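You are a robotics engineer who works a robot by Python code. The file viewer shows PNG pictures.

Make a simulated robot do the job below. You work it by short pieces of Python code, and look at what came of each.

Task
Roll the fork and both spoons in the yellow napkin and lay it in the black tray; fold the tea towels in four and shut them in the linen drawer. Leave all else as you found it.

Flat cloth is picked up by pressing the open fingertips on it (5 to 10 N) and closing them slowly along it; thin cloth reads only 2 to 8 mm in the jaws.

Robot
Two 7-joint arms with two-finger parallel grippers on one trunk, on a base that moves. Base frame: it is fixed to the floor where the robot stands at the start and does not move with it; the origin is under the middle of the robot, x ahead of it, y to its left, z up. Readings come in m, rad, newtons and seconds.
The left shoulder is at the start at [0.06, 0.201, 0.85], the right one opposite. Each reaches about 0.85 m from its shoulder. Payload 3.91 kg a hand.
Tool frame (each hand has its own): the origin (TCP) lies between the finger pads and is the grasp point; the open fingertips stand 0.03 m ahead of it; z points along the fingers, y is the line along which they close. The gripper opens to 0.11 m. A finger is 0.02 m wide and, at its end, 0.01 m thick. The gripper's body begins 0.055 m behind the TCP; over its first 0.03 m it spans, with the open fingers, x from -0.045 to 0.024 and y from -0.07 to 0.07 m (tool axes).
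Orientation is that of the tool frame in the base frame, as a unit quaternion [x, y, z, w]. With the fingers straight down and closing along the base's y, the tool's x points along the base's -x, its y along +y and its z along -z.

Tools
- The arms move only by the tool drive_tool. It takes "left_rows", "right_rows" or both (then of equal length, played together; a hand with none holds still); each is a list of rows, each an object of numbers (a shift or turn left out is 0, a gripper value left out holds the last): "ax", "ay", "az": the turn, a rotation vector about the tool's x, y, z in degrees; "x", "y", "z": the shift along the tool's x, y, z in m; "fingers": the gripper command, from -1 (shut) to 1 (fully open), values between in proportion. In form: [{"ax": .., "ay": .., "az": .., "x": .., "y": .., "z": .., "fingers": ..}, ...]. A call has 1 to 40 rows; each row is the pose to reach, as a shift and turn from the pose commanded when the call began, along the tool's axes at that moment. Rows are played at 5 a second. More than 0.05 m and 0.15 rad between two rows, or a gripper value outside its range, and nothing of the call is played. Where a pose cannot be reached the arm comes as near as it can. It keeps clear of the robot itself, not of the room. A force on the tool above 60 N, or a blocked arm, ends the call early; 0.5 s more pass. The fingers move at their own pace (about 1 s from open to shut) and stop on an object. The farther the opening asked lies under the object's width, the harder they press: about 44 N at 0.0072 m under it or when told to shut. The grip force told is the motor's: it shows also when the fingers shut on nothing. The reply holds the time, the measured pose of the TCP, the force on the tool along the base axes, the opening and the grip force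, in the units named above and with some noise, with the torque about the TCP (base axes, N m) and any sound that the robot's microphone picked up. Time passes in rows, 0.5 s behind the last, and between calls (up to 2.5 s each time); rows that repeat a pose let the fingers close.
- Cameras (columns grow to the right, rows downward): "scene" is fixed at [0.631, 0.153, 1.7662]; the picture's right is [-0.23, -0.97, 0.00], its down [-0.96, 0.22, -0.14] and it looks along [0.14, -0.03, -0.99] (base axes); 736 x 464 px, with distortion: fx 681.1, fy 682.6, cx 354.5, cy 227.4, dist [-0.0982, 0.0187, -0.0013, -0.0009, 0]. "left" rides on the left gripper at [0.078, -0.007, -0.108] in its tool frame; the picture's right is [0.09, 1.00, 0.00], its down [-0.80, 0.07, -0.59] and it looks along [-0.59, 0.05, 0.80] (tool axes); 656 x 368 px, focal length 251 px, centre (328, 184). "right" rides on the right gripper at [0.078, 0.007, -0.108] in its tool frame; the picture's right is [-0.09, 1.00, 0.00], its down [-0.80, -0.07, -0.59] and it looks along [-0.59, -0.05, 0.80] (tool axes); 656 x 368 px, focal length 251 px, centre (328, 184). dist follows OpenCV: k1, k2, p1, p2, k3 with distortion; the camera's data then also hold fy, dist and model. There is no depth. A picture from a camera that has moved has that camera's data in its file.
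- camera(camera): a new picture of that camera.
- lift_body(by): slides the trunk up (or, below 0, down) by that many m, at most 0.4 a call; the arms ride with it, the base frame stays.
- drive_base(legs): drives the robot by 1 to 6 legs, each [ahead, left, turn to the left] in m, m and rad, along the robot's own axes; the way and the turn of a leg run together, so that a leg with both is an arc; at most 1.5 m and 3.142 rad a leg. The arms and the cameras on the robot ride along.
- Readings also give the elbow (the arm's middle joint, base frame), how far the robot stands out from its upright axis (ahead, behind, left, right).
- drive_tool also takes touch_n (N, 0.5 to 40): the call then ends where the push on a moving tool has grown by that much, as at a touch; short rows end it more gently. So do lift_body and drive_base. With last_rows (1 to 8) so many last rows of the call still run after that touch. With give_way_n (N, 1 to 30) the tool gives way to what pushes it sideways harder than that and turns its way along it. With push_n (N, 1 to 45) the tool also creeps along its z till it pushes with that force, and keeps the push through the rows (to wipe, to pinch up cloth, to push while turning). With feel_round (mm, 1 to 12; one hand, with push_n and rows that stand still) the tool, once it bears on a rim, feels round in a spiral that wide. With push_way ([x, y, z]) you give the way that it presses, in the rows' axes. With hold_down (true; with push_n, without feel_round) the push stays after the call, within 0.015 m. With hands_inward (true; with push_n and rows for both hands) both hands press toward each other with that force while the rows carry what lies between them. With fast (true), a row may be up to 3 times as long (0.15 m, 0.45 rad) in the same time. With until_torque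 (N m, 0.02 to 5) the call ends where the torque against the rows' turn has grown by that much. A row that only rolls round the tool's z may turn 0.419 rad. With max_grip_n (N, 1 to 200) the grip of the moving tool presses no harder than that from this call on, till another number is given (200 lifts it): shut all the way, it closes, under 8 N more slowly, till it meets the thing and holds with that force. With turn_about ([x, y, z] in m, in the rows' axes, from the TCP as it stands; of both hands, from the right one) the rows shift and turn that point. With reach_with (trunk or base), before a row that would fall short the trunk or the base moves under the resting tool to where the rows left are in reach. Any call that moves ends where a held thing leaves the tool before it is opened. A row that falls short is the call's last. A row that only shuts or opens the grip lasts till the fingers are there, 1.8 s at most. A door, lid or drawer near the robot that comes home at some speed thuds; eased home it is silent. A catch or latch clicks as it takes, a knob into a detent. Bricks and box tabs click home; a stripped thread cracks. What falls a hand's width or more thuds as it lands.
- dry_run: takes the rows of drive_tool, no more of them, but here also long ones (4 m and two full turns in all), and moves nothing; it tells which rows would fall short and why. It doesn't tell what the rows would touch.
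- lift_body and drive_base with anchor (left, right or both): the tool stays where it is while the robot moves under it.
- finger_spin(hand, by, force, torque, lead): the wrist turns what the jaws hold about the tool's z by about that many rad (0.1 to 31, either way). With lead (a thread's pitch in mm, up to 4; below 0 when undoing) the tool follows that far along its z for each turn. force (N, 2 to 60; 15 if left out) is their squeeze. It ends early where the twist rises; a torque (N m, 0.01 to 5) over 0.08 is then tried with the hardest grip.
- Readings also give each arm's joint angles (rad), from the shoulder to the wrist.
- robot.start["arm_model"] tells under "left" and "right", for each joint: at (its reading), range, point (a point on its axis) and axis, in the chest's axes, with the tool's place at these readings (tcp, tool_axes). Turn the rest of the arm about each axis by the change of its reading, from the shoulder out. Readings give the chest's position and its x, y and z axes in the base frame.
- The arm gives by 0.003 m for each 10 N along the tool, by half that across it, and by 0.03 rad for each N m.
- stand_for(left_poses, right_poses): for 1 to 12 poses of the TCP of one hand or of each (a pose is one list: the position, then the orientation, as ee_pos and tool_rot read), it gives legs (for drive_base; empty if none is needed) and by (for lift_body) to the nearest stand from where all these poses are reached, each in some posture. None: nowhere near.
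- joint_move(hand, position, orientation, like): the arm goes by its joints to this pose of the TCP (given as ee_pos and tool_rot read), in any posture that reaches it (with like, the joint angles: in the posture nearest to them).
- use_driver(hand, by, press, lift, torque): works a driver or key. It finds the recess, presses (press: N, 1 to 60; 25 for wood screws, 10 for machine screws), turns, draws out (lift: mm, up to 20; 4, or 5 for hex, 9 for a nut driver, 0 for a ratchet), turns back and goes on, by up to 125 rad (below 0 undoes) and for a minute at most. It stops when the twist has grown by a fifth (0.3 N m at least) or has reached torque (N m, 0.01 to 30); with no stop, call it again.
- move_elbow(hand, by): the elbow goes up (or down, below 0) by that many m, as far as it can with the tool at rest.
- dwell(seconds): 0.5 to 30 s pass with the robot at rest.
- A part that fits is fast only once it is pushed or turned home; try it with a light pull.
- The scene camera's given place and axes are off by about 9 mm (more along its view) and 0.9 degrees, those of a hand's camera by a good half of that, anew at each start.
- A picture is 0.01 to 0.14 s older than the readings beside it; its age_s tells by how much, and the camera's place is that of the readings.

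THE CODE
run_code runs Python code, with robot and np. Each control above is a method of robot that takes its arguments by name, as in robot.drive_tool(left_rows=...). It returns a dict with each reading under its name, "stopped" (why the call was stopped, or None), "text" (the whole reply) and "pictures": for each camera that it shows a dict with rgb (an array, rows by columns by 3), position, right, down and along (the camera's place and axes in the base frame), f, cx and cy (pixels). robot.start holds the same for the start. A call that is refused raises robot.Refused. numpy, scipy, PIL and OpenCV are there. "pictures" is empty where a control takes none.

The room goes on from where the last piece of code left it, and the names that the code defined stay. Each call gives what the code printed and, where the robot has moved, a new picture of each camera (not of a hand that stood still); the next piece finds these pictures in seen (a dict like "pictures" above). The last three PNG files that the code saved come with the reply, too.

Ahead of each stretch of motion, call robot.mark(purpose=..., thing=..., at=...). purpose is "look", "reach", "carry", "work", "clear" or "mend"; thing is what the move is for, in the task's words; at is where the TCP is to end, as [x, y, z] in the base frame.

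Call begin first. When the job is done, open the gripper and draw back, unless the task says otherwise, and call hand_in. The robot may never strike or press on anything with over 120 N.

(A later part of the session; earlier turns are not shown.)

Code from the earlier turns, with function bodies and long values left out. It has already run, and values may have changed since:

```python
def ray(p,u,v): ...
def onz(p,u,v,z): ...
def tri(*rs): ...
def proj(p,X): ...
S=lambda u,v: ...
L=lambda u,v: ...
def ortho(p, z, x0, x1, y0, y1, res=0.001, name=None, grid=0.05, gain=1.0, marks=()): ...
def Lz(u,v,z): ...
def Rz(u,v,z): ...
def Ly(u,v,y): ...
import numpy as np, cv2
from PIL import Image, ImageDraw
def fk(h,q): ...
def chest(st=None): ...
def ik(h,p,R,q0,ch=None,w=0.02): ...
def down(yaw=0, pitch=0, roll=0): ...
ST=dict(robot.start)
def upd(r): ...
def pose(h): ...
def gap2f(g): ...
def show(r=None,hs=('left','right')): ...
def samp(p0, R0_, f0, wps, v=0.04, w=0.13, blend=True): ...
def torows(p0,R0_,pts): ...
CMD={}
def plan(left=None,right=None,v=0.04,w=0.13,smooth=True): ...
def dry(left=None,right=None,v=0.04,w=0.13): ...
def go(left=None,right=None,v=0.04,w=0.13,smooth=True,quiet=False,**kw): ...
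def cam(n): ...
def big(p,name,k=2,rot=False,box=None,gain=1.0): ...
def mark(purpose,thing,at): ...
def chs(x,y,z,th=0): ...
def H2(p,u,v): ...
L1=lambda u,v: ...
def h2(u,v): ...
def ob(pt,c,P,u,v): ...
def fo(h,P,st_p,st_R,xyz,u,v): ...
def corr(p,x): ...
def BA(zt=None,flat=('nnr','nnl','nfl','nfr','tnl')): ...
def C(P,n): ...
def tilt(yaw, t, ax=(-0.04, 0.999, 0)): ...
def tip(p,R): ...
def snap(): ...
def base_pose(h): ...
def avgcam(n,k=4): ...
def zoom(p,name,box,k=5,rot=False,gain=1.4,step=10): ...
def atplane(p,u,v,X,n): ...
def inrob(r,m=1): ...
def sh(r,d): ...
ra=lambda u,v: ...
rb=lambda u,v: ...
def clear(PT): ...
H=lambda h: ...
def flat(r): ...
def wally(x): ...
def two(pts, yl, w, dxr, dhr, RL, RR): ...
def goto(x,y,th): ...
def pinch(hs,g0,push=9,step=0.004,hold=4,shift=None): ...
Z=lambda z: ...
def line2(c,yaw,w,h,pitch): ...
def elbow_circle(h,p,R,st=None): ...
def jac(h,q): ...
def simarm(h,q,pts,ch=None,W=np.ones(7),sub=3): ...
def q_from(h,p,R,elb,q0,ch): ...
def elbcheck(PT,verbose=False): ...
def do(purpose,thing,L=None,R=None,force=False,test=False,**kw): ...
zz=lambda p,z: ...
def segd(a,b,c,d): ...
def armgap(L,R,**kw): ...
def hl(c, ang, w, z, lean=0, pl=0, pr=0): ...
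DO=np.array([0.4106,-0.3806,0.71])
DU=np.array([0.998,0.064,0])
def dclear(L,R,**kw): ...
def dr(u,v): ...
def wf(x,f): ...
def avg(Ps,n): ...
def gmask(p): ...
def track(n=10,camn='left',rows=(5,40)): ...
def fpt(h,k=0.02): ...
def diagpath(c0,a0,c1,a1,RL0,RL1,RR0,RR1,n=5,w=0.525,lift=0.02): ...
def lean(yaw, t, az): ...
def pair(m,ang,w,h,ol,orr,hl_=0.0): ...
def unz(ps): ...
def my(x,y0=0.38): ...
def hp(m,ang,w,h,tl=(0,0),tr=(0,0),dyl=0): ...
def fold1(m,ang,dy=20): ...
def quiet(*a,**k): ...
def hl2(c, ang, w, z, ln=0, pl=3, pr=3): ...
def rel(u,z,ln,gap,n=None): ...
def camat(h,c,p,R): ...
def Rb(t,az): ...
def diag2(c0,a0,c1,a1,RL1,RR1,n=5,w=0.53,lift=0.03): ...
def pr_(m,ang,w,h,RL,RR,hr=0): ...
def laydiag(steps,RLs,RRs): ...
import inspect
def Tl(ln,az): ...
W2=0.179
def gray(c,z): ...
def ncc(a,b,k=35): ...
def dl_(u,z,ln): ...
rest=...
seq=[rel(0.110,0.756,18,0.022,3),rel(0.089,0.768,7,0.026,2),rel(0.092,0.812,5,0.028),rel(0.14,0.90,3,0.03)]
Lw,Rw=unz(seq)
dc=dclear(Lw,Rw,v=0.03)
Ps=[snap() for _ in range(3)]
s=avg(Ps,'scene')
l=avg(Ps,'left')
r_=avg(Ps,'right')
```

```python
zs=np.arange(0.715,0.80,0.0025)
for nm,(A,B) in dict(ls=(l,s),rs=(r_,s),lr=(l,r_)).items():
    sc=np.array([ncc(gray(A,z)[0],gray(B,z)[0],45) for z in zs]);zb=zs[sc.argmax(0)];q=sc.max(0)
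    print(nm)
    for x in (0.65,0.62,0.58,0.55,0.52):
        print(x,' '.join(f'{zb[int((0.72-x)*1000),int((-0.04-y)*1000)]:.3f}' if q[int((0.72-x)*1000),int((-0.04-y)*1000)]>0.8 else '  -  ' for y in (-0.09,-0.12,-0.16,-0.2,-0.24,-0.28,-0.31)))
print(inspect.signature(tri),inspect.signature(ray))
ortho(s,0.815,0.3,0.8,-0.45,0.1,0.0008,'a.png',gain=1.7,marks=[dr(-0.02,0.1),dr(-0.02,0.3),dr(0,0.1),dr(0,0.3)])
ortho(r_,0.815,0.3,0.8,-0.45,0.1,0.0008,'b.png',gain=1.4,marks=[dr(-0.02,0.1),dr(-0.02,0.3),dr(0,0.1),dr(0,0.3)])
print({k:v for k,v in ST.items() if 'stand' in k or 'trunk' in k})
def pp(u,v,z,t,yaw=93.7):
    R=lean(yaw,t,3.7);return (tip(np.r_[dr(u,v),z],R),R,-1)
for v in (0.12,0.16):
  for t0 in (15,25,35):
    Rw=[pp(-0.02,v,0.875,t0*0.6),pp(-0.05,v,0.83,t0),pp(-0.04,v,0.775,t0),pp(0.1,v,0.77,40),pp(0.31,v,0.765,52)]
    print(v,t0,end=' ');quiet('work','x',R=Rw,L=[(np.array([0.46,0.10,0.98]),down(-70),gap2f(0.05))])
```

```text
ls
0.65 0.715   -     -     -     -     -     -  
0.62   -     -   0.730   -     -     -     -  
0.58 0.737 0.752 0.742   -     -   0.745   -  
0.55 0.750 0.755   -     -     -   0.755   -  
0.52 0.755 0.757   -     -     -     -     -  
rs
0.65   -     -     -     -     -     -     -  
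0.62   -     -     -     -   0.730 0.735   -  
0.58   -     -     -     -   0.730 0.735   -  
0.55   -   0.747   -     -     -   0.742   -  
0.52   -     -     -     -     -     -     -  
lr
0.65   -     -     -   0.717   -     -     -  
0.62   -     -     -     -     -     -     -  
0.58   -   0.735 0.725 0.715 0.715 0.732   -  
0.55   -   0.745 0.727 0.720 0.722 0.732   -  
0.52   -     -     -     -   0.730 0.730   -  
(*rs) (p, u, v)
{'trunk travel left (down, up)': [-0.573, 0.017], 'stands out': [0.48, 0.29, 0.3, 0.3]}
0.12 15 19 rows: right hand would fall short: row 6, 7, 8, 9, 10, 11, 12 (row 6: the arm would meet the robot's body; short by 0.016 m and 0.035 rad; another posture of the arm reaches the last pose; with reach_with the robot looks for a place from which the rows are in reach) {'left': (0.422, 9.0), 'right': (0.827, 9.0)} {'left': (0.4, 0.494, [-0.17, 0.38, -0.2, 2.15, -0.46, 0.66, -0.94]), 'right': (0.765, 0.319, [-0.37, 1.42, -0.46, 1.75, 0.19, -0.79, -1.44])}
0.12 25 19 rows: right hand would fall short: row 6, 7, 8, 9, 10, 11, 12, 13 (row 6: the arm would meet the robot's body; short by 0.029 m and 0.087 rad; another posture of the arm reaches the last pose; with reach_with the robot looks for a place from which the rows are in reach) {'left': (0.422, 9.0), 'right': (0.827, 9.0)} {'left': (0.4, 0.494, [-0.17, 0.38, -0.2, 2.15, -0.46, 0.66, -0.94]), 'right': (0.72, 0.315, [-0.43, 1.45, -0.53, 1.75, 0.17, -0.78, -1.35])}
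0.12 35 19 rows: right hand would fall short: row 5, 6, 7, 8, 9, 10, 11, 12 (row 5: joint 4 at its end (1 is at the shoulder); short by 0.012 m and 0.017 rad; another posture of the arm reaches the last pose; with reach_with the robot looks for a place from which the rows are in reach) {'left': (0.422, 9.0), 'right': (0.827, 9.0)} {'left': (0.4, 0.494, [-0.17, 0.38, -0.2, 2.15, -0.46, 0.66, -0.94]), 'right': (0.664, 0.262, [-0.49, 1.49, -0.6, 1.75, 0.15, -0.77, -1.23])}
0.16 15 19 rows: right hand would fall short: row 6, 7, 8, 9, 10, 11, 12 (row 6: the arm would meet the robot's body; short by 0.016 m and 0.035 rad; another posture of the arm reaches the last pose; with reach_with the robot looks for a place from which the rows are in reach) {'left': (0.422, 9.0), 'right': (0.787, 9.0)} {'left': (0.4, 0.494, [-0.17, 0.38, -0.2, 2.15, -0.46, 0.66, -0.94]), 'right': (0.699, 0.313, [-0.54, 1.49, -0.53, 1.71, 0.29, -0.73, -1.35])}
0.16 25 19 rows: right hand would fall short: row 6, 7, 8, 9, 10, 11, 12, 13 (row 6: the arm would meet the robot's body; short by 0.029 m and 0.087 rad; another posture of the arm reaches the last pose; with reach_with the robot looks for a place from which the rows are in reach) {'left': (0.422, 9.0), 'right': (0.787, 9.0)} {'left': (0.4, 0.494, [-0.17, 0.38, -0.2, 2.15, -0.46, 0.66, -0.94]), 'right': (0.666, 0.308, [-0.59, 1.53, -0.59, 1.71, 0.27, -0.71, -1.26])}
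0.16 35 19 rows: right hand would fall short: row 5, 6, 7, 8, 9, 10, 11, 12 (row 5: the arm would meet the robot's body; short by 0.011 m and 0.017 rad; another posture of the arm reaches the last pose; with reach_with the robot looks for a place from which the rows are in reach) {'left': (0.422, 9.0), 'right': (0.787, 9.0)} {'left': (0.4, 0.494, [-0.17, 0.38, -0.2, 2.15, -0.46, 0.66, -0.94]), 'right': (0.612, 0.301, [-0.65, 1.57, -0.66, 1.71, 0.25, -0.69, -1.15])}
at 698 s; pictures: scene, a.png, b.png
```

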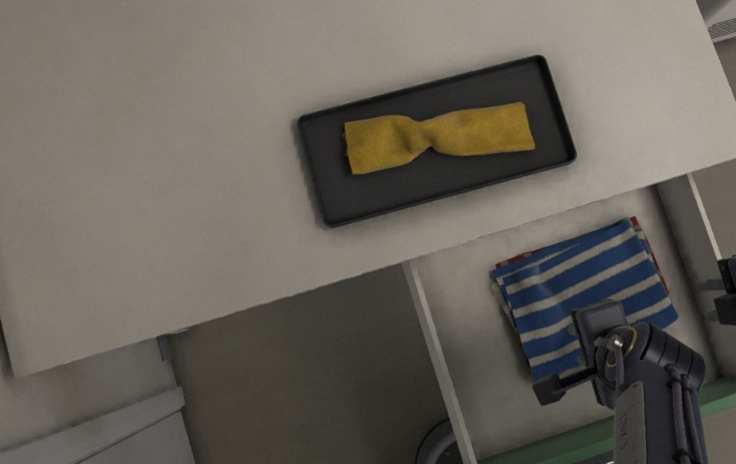

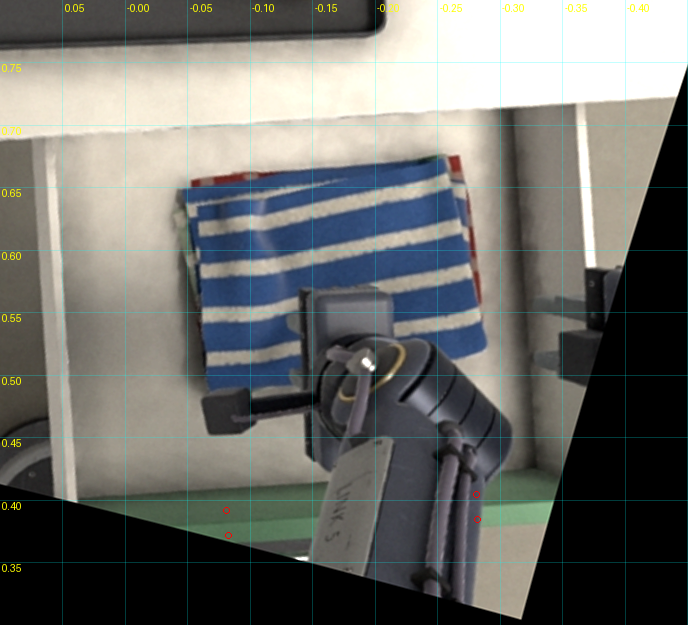

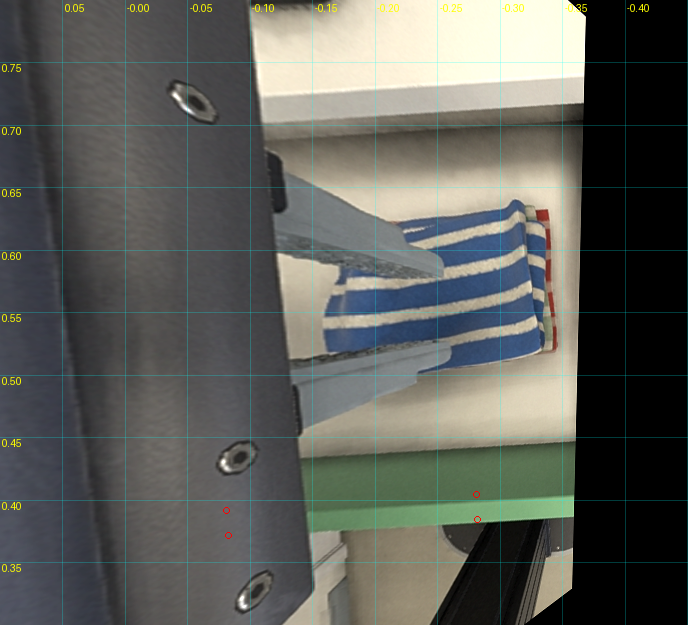

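```python
for D in (0.10,0.13,0.16,0.19):
  for v in (0.15,0.2):
    Rw=[pp(-0.06+D,v,0.85,35),pp(-0.045+D,v,0.772,48),pp(0.315+D,v,0.768,52)]
    print(D,v,end=' ');quiet('work','x',R=Rw,L=[(np.array([0.50,0.06,0.98]),down(-70),gap2f(0.05))])
```

```text
0.1 0.15 17 rows: right hand would fall short: row 6, 7, 8, 9, 10 (row 6: the arm would meet the robot's body; short by 0.012 m and 0.035 rad; another posture of the arm reaches the last pose; with reach_with the robot looks for a place from which the rows are in reach) {'left': (0.464, 9.0), 'right': (0.797, -0.015)} {'left': (0.422, 0.492, [-0.24, 0.5, -0.16, 2.02, -0.42, 0.71, -0.85]), 'right': (0.688, 0.289, [-0.39, 1.52, -0.54, 1.33, 0.26, -0.44, -1.45])}
0.1 0.2 17 rows: right hand would fall short: row 6, 7, 8, 9, 10 (row 6: the arm would meet the robot's body; short by 0.012 m and 0.035 rad; another posture of the arm reaches the last pose; with reach_with the robot looks for a place from which the rows are in reach) {'left': (0.464, 9.0), 'right': (0.747, -0.015)} {'left': (0.422, 0.492, [-0.24, 0.5, -0.16, 2.02, -0.42, 0.71, -0.85]), 'right': (0.624, 0.278, [-0.54, 1.61, -0.64, 1.27, 0.41, -0.36, -1.4])}
0.13 0.15 17 rows: right hand would fall short: row 7, 8, 9 (row 7: the arm would meet the robot's body; short by 0.021 m and 0.052 rad; another posture of the arm reaches the last pose; with reach_with the robot looks for a place from which the rows are in reach) {'left': (0.464, 9.0), 'right': (0.797, -0.073)} {'left': (0.422, 0.492, [-0.24, 0.5, -0.16, 2.02, -0.42, 0.71, -0.85]), 'right': (0.711, 0.277, [-0.35, 1.54, -0.53, 1.19, 0.29, -0.35, -1.51])}
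0.13 0.2 17 rows: right hand would fall short: row 7, 8, 9 (row 7: the arm would meet the robot's body; short by 0.021 m and 0.052 rad; another posture of the arm reaches the last pose; with reach_with the robot looks for a place from which the rows are in reach) {'left': (0.464, 9.0), 'right': (0.747, -0.073)} {'left': (0.422, 0.492, [-0.24, 0.5, -0.16, 2.02, -0.42, 0.71, -0.85]), 'right': (0.643, 0.263, [-0.49, 1.64, -0.65, 1.12, 0.45, -0.27, -1.46])}
0.16 0.15 17 rows: every row is in reach {'left': (0.464, 9.0), 'right': (0.797, -0.073)} {'left': (0.422, 0.492, [-0.24, 0.5, -0.16, 2.02, -0.42, 0.71, -0.85]), 'right': (0.73, 0.259, [-0.31, 1.59, -0.55, 1.03, 0.34, -0.25, -1.56])}
0.16 0.2 17 rows: every row is in reach {'left': (0.464, 9.0), 'right': (0.746, -0.073)} {'left': (0.422, 0.492, [-0.24, 0.5, -0.16, 2.02, -0.42, 0.71, -0.85]), 'right': (0.66, 0.242, [-0.45, 1.69, -0.71, 0.96, 0.53, -0.16, -1.51])}
0.19 0.15 17 rows: every row is in reach {'left': (0.464, 9.0), 'right': (0.797, -0.073)} {'left': (0.422, 0.492, [-0.24, 0.5, -0.16, 2.02, -0.42, 0.71, -0.85]), 'right': (0.746, 0.234, [-0.28, 1.66, -0.61, 0.84, 0.41, -0.13, -1.59])}
0.19 0.2 17 rows: every row is in reach {'left': (0.464, 9.0), 'right': (0.746, -0.073)} {'left': (0.422, 0.492, [-0.24, 0.5, -0.16, 2.02, -0.42, 0.71, -0.85]), 'right': (0.676, 0.212, [-0.42, 1.77, -0.84, 0.76, 0.63, -0.03, -1.51])}
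at 698 s; pictures: scene
```

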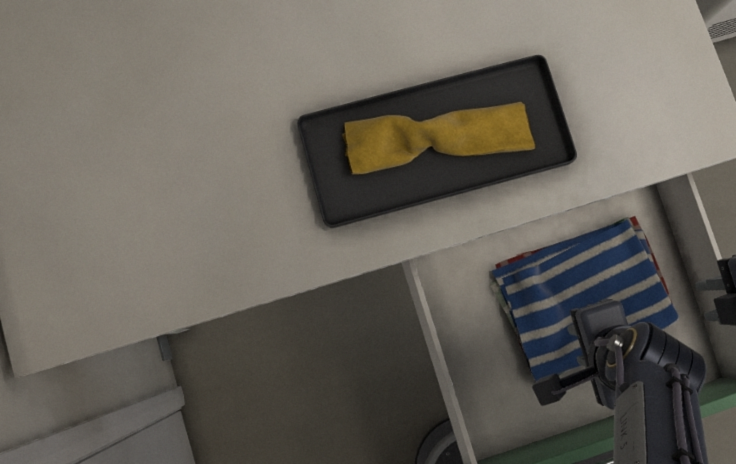

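```python
for c,px in ((l,[(72,252),(20,195),(5,215)]),(r_,[(600,200),(490,203)])):
    for p in px: print(p,onz(c,*p,0.0))
for n,p in robot.start['pictures'].items(): print(n,np.round(p['position'],2),np.round(p['along'],2))
ortho(l,0.0,-1.0,0.8,-1.4,0.8,0.003,'a.png',grid=0.2,gain=1.4)
ortho(r_,0.0,-1.0,0.8,-1.0,1.2,0.003,'b.png',grid=0.2,gain=1.4)
```

```text
(72, 252) [-0.8875 -1.65    0.    ]
(20, 195) [-0.9068 -1.1451  0.    ]
(5, 215) [-1.0737 -1.316   0.    ]
(600, 200) [-0.8321  0.5711  0.    ]
(490, 203) [-0.2799  0.602   0.    ]
scene [0.63 0.15 1.77] [ 0.14 -0.03 -0.99]
right [ 0.29 -0.08  1.12] [ 0.59 -0.06 -0.81]
left [0.37 0.29 1.18] [ 0.59  0.05 -0.81]
at 698 s; pictures: a.png, b.png
```

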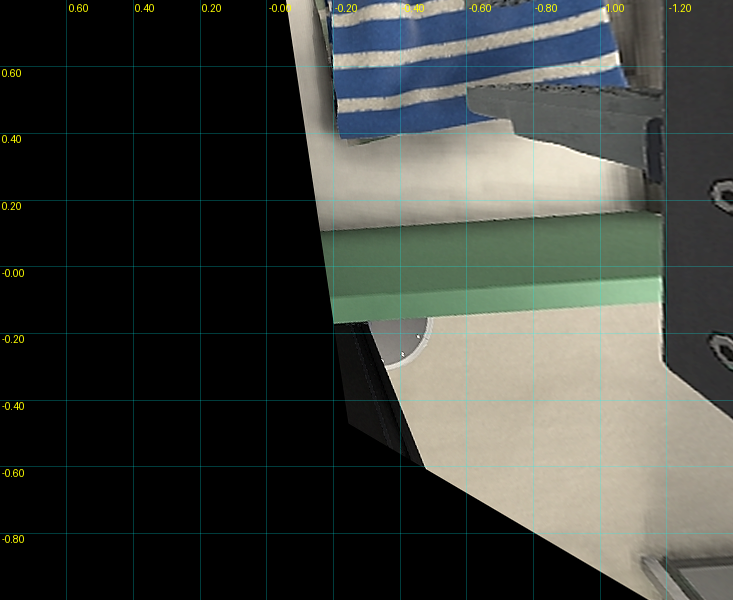

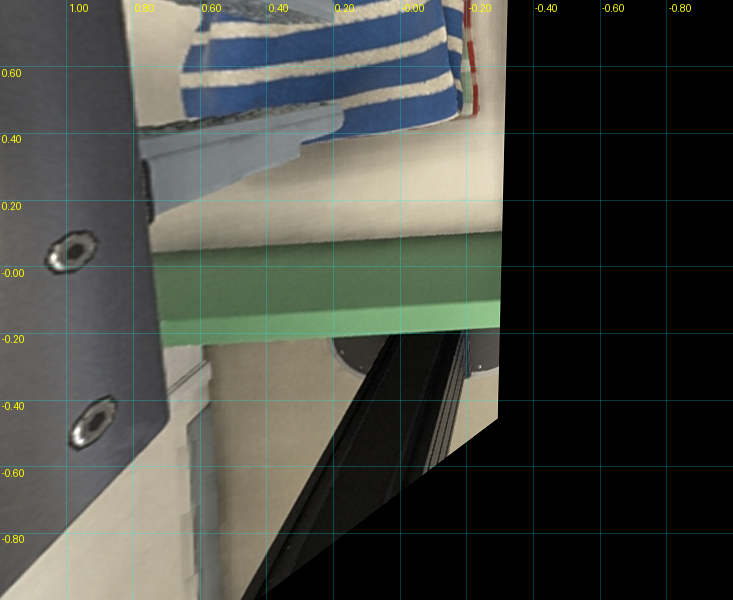

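```python
pR,_=pose('right')
mark('reach','linen drawer',pR-0.175*np.array([np.cos(0.061),np.sin(0.061),0]))
r=upd(robot.drive_base(legs=[[-0.175,0.0,0.0]]));show(r);print(ST['robot x, y, heading'])
CMD.clear()
Ps=[snap() for _ in range(3)]
s=avg(Ps,'scene');l=avg(Ps,'left');r_=avg(Ps,'right')
ortho(r_,0.815,0.25,0.55,-0.45,0.0,0.0005,'a.png',gain=1.4,marks=[dr(-0.02,0.1),dr(-0.02,0.2),dr(0,0.1),dr(0,0.2)])
ortho(l,0.815,0.25,0.55,-0.4,0.05,0.0005,'b.png',gain=1.4,marks=[dr(-0.02,0.2),dr(-0.02,0.3),dr(0,0.2),dr(0,0.3)])
zoom(s,'c.png',(470,190,710,410),4,gain=1.8,step=20)
```

```text
stopped: None | t 698.9
   stops so far: 1
left p [0.3544, -0.1245, 0.9314] z [ 0.06 -0.05 -1.  ] y [1.   0.06 0.06] F [-1.1, -1.1, -0.9] gap 0.029 g 0.0 elb [0.207, 0.022, 1.381]
right p [0.3668, -0.3059, 0.9313] z [ 0.05  0.05 -1.  ] y [-1.   -0.06 -0.06] F [0.1, -0.3, 0.1] gap 0.0293 g 0.1 elb [0.2, -0.316, 1.405]
[-0.0653, -0.1594, 0.063]
at 699 s; pictures: scene, right, left, a.png, b.png, c.png
```

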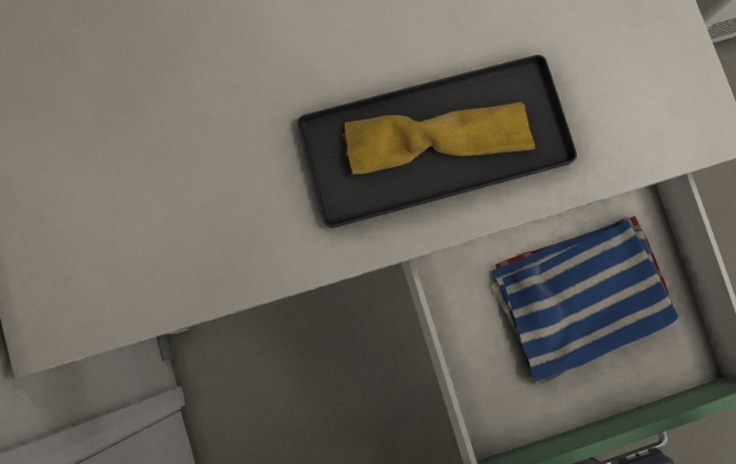

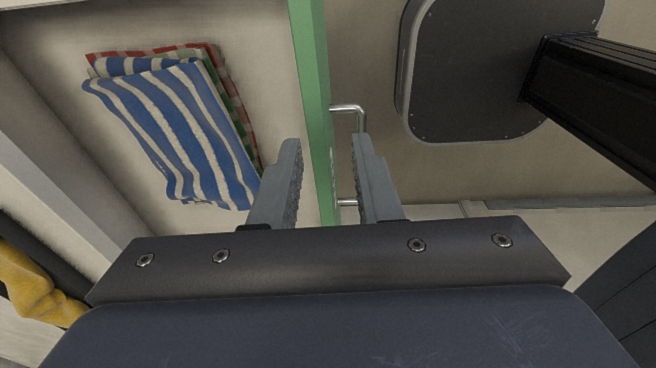

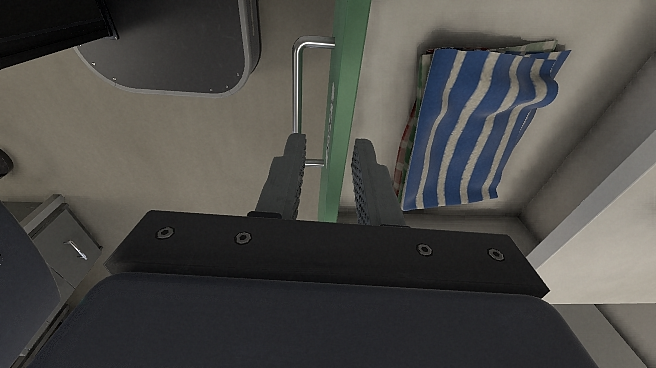

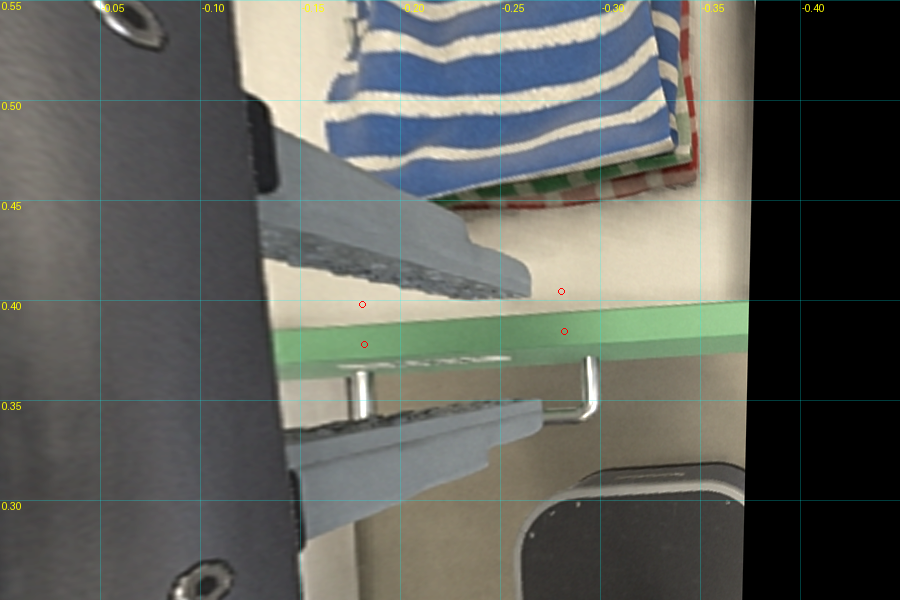

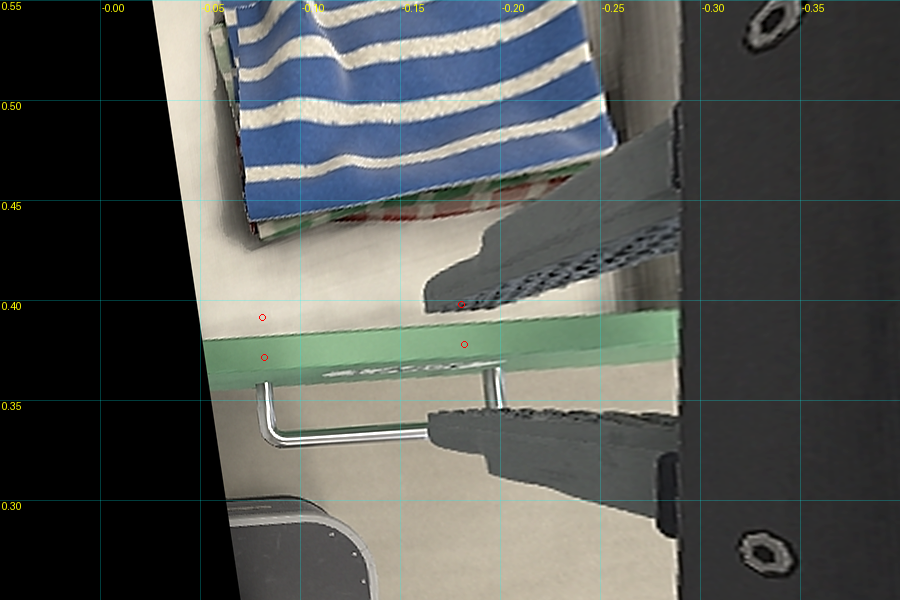

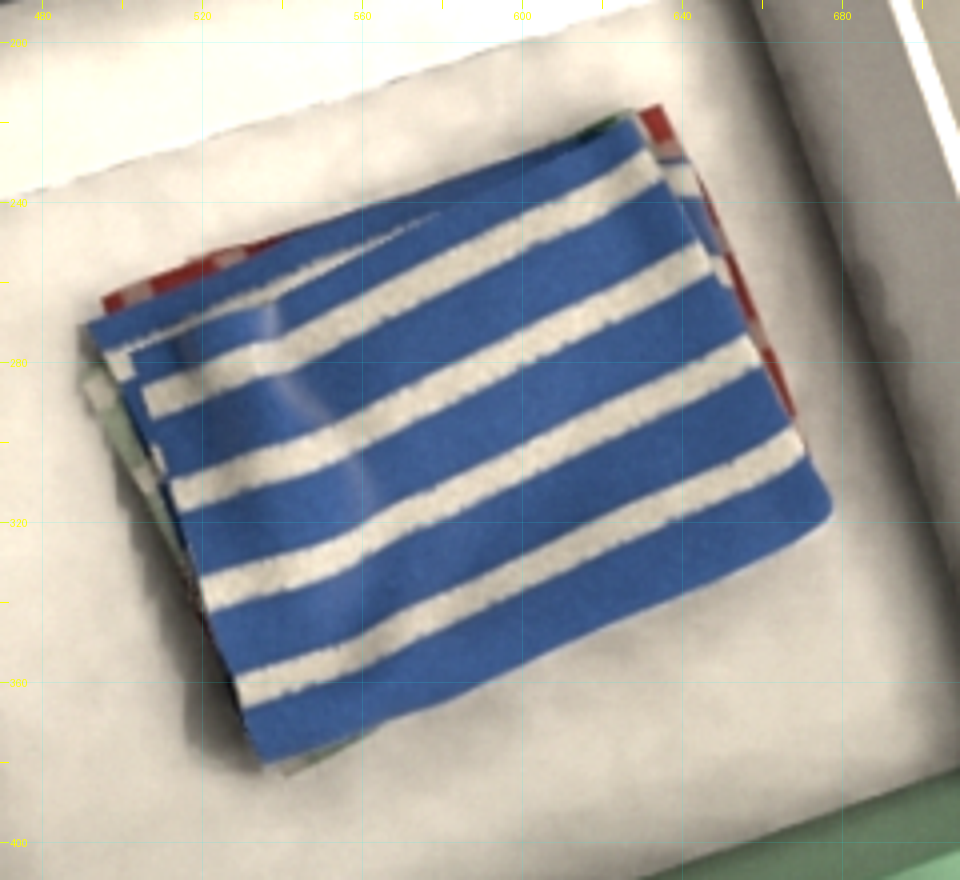

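```python
Rw=[pp(-0.075,0.135,0.85,33),pp(-0.048,0.17,0.772,48)]
Lw=[(np.array([0.335,-0.03,0.965]),down(-75),gap2f(0.06)),(np.array([0.33,0.06,0.98]),down(-65),gap2f(0.09))]
print(armgap(Lw,Rw).min())
quiet('reach','x',L=Lw,R=Rw+[pp(0.305,0.17,0.770,52)])
r=do('reach','linen drawer',L=Lw,R=Rw,hand='right',v=0.03,w=0.11)
```

```text
0.195
17 rows: every row is in reach {'left': (0.456, 9.0), 'right': (0.777, 9.0)} {'left': (0.421, 0.492, [-0.23, 0.51, -0.18, 1.99, -0.4, 0.72, -0.82]), 'right': (0.732, 0.251, [-0.34, 1.63, -0.57, 0.96, 0.5, -0.19, -1.68])}
9 rows, clearance {'left': (0.456, 9.0), 'right': (0.778, 9.0)} {'left': (0.421, 0.488, [-0.23, 0.51, -0.18, 1.99, -0.4, 0.72, -0.82]), 'right': (0.726, 0.321, [-0.59, 1.49, -0.26, 2.21, 0.46, -1.17, -1.41])}
stopped: None | t 701.8
   left joints allow a turn about the tool's z of: [2.618, -5.061] / right joints allow a turn about the tool's z of: [6.283, -1.92] / stops so far: 1
left p [0.3325, 0.0612, 0.9788] z [-0. -0. -1.] y [ 0.91  0.43 -0.  ] F [-0.7, -1.0, -0.7] gap 0.0905 g 0.1 elb [0.136, 0.126, 1.42]
right p [0.332, -0.2159, 0.7913] z [ 0.74  0.05 -0.67] y [-0.67 -0.04 -0.74] F [-0.7, -1.7, -0.1] gap 0.0 g 34.1 elb [0.277, -0.17, 1.22]
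at 702 s; pictures: scene, right, left
```

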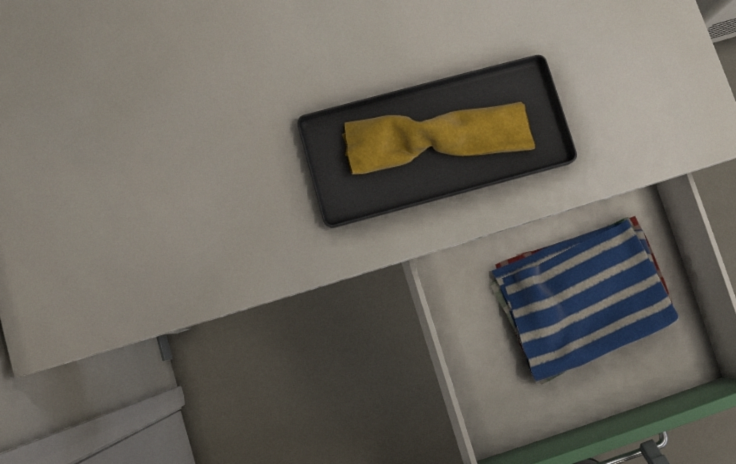

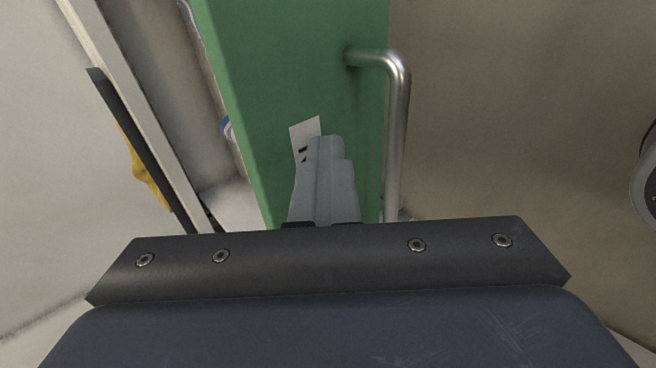

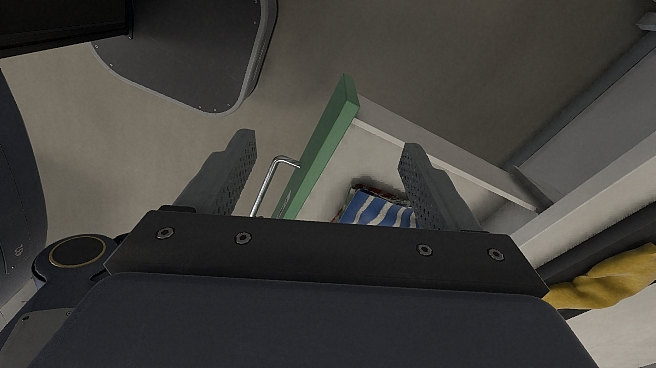

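```python
Rw=[pp(-0.028,0.17,0.772,48)+(4,),pp(0.0,0.17,0.772,48.3)+(2,),pp(0.25,0.17,0.770,52)+(12,),pp(0.277,0.17,0.770,52)+(3,)]
r=do('work','linen drawer',R=Rw)
```

```text
21 rows, clearance {'right': (0.777, 9.0)} {'right': (0.725, 0.274, [-0.36, 1.56, -0.51, 1.14, 0.43, -0.32, -1.64])}
stopped: None | t 706.4
   right joints allow a turn about the tool's z of: [6.283, -3.491] / stops so far: 1
right p [0.6463, -0.1947, 0.7904] z [ 0.78  0.05 -0.62] y [-0.62 -0.04 -0.78] F [-18.0, -4.6, 6.3] gap 0.0 g 33.8 elb [0.315, -0.22, 1.179]
at 706 s; pictures: scene, right
```

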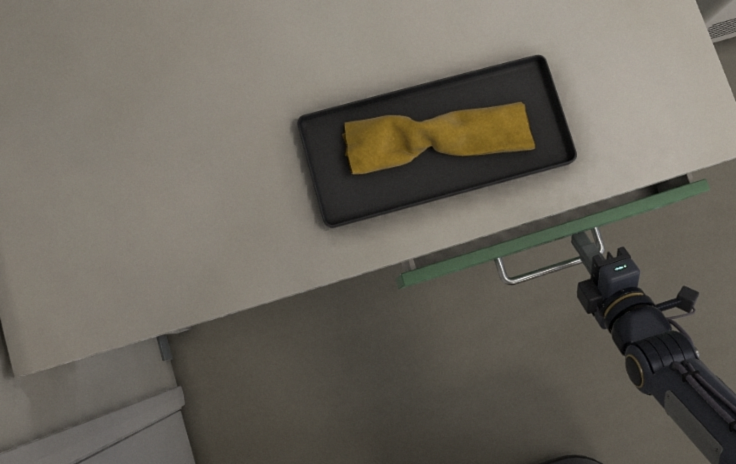

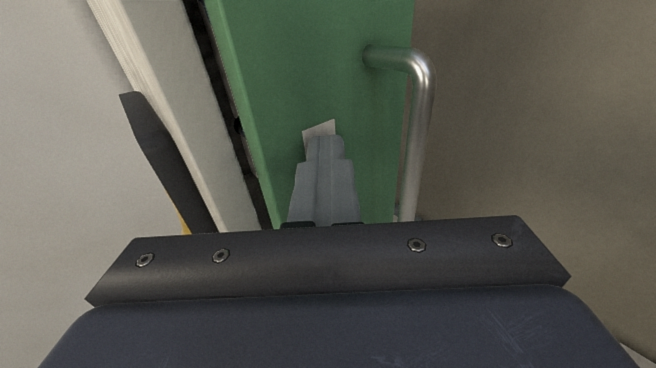

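```python
pR,RR0=pose('right');p_before=pR.copy()
dv=RR0.T@DU
mark('work','linen drawer',pR+0.03*DU)
r=upd(robot.drive_tool(right_rows=[dict(x=float(dv[0]*t),y=float(dv[1]*t),z=float(dv[2]*t)) for t in np.arange(1,15)*0.003],touch_n=10))
CMD.pop('right',None);show(r,('right',))
print('travel',(pose('right')[0]-p_before)@DU,'tip u',(fpt('right',0.03)-DO)@DU)
```

```text
stopped: stopped in row 14 (right hand): the force on the tool changed by as much as was asked; the commanded pose now lies on the row's line, as far along as the tool got | t 709.9
   right joints allow a turn about the tool's z of: [6.283, -3.665] / heard: thud / stops so far: 1 / stopped in row 14 (right hand): the force on the tool changed by as much as was asked; the commanded pose now lies on the row's line, as far along as the tool got
right p [0.6804, -0.192, 0.7906] z [ 0.78  0.05 -0.62] y [-0.62 -0.04 -0.78] F [-6.2, -2.9, 2.5] gap 0.0 g 34.2 elb [0.317, -0.219, 1.157]
travel 0.03420460000000002 tip u 0.30485731095418434
at 710 s; pictures: scene, right
```

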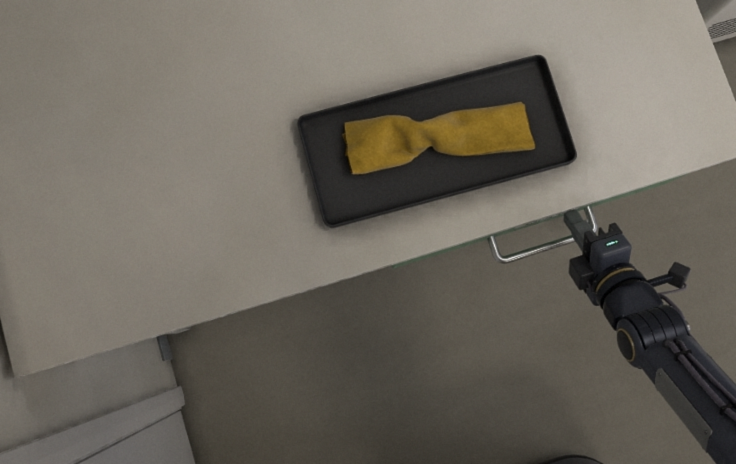

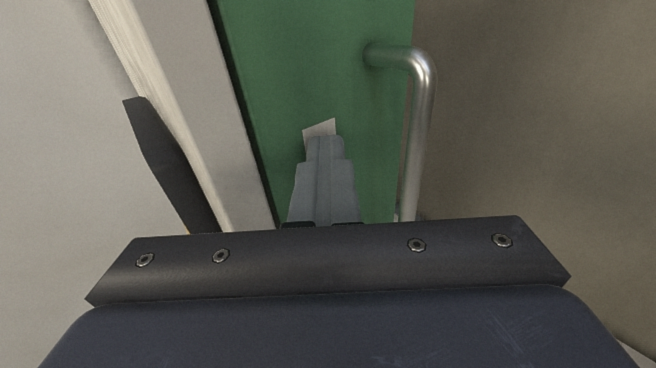

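```python
pR,RR0=pose('right')
Rw=[(pR-0.035*DU+Z(0.012),RR0,gap2f(0.005),2),(pR-0.11*DU+np.array([0,-0.03,0.07]),lean(93.7,40,3.7),gap2f(0.05)),(pR-0.2*DU+np.array([0,-0.08,0.15]),lean(93.7,22,3.7),gap2f(0.09))]
r=do('clear','linen drawer',R=Rw)
Ps=[snap() for _ in range(3)]
s=avg(Ps,'scene')
s0=robot.start['pictures']['scene']['rgb']
im=np.vstack([s0,s['rgb']]);Image.fromarray(np.clip(im*1.4,0,255).astype('u1')).resize((1104,1392),Image.LANCZOS).save('a.png')
box=(380,150,736,300)
im=np.vstack([x[box[1]:box[3],box[0]:box[2]] for x in (s0,s['rgb'])]);Image.fromarray(np.clip(im*1.5,0,255).astype('u1')).resize((1424,1200),Image.LANCZOS).save('b.png')
```

```text
9 rows, clearance {'right': (0.776, 9.0)} {'right': (0.776, 0.274, [-0.55, 0.85, -0.62, 1.82, 0.25, 0.24, -1.69])}
stopped: None | t 712.3
   right joints allow a turn about the tool's z of: [5.411, -2.443] / stops so far: 1
right p [0.4806, -0.2849, 0.9374] z [ 0.38  0.02 -0.92] y [-0.92 -0.06 -0.38] F [0.2, -0.7, 0.2] gap 0.0902 g 0.0 elb [0.222, -0.298, 1.384]
at 712 s; pictures: scene, right, a.png, b.png
```

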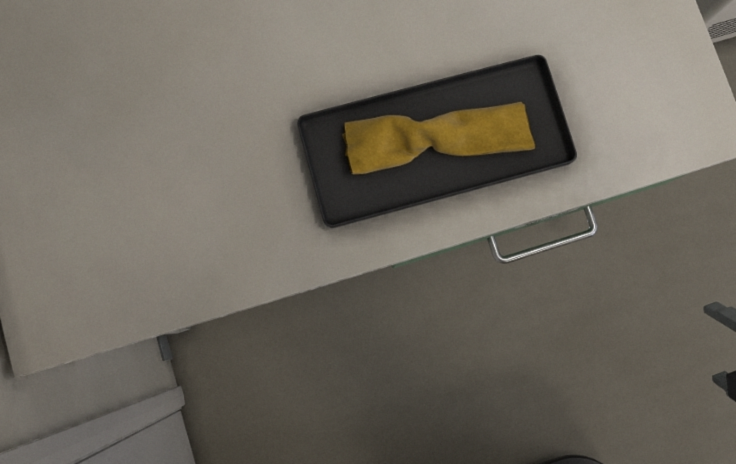

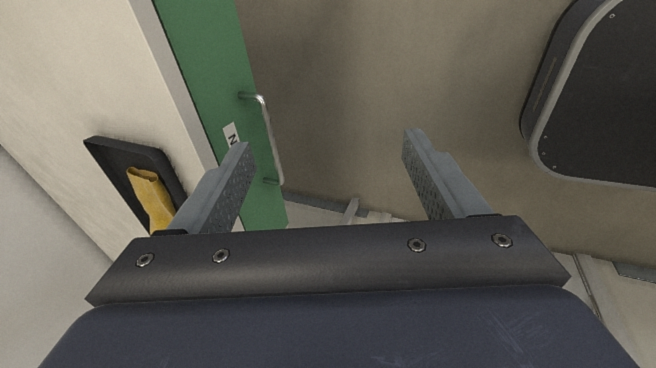

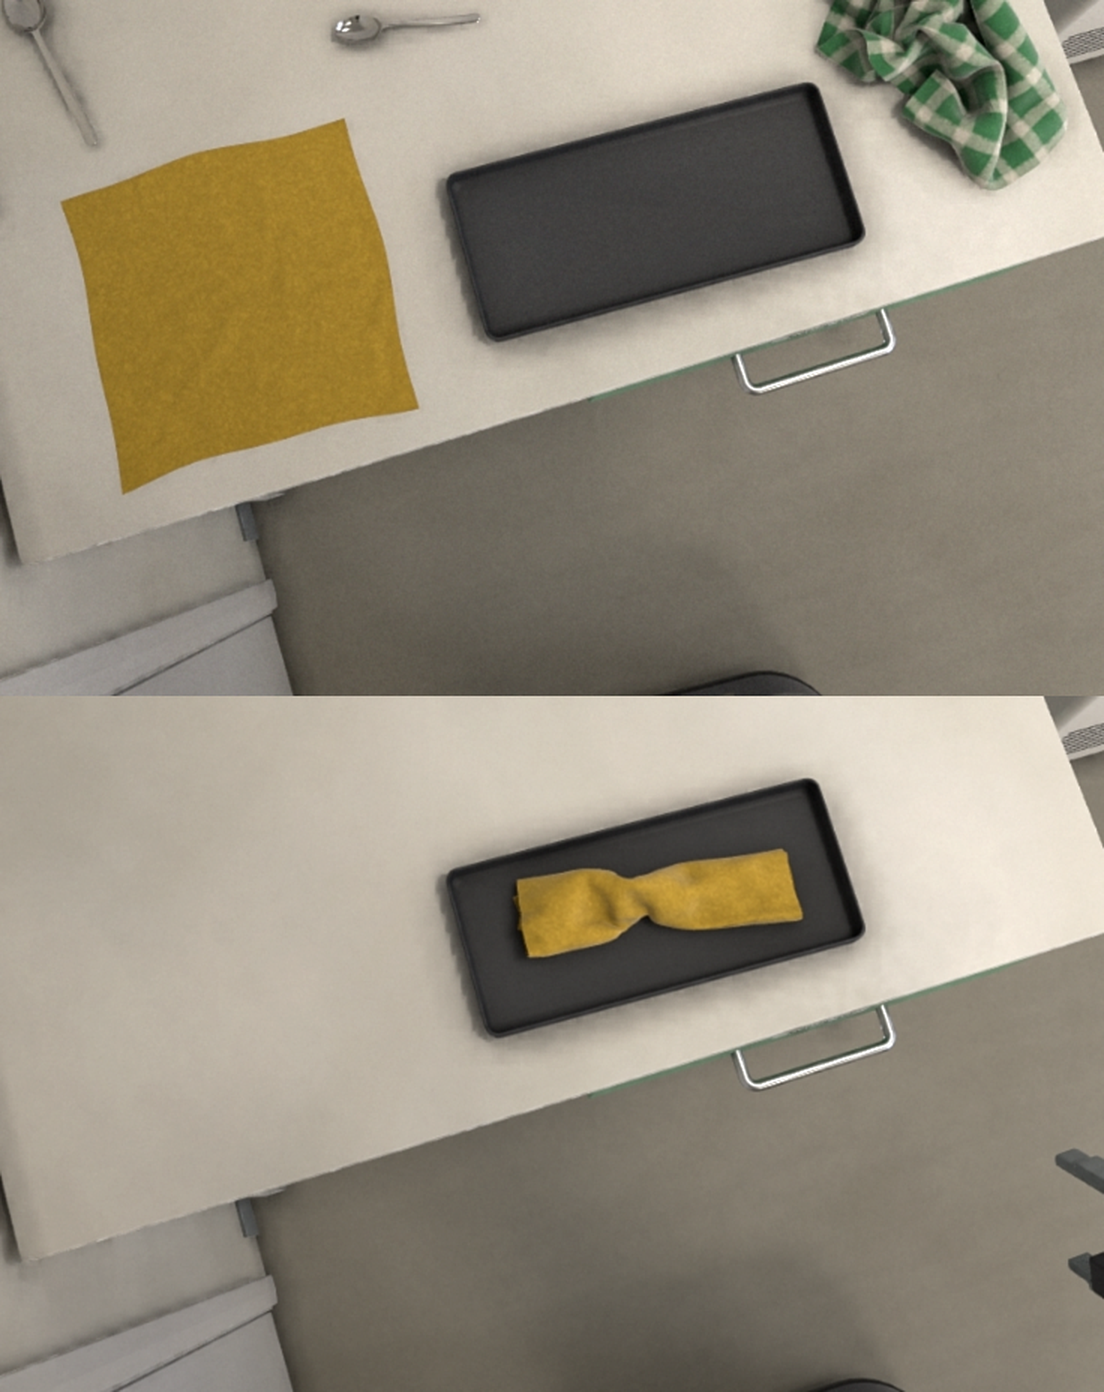

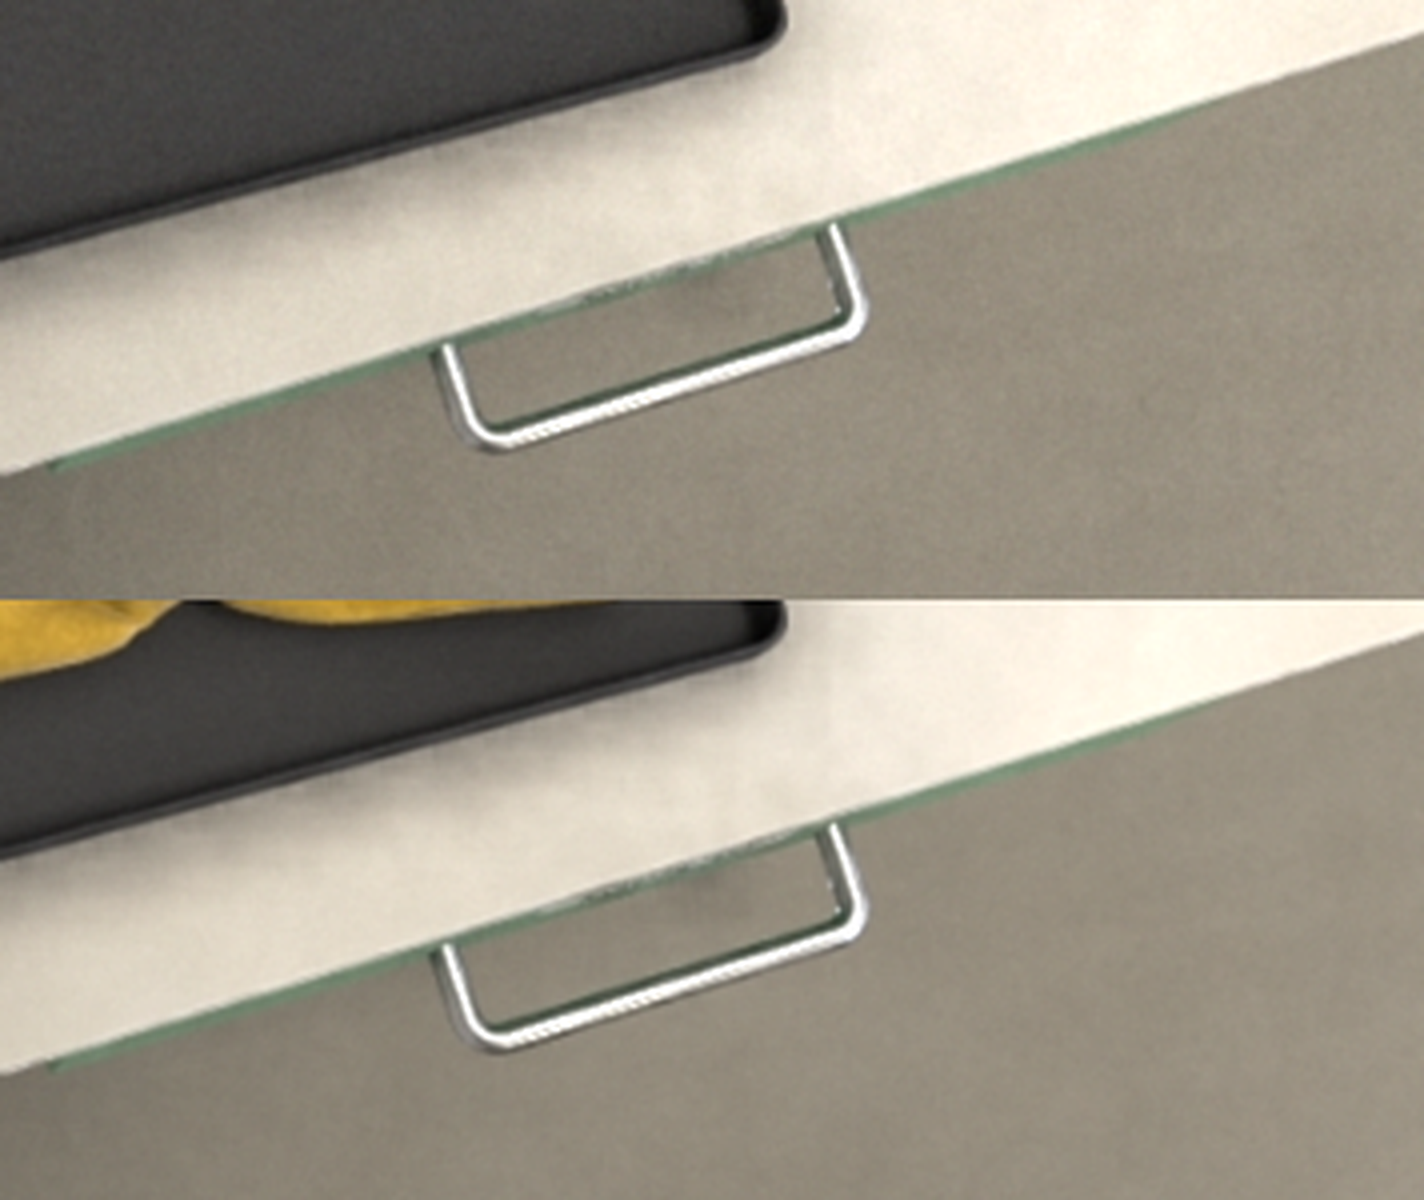

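```python
P0=robot.start['pictures']
Image.fromarray(np.clip(np.vstack([P0['left']['rgb'],P0['right']['rgb']])*1.3,0,255).astype('u1')).resize((1312,1472),Image.LANCZOS).save('a.png')
l=avg(Ps,'left');r_=avg(Ps,'right')
Image.fromarray(np.clip(np.vstack([l['rgb'],r_['rgb']])*1.3,0,255).astype('u1')).resize((984,1104),Image.LANCZOS).save('b.png')
show()
```

```text
left p [0.3328, 0.0609, 0.9788] z [-0. -0. -1.] y [ 0.91  0.43 -0.  ] F [-0.5, -1.0, -0.7] gap 0.0905 g 0.0 elb [0.136, 0.126, 1.42]
right p [0.4806, -0.2849, 0.9374] z [ 0.38  0.02 -0.92] y [-0.92 -0.06 -0.38] F [0.2, -0.7, 0.2] gap 0.0902 g 0.0 elb [0.222, -0.298, 1.384]
at 712 s; pictures: a.png, b.png
```

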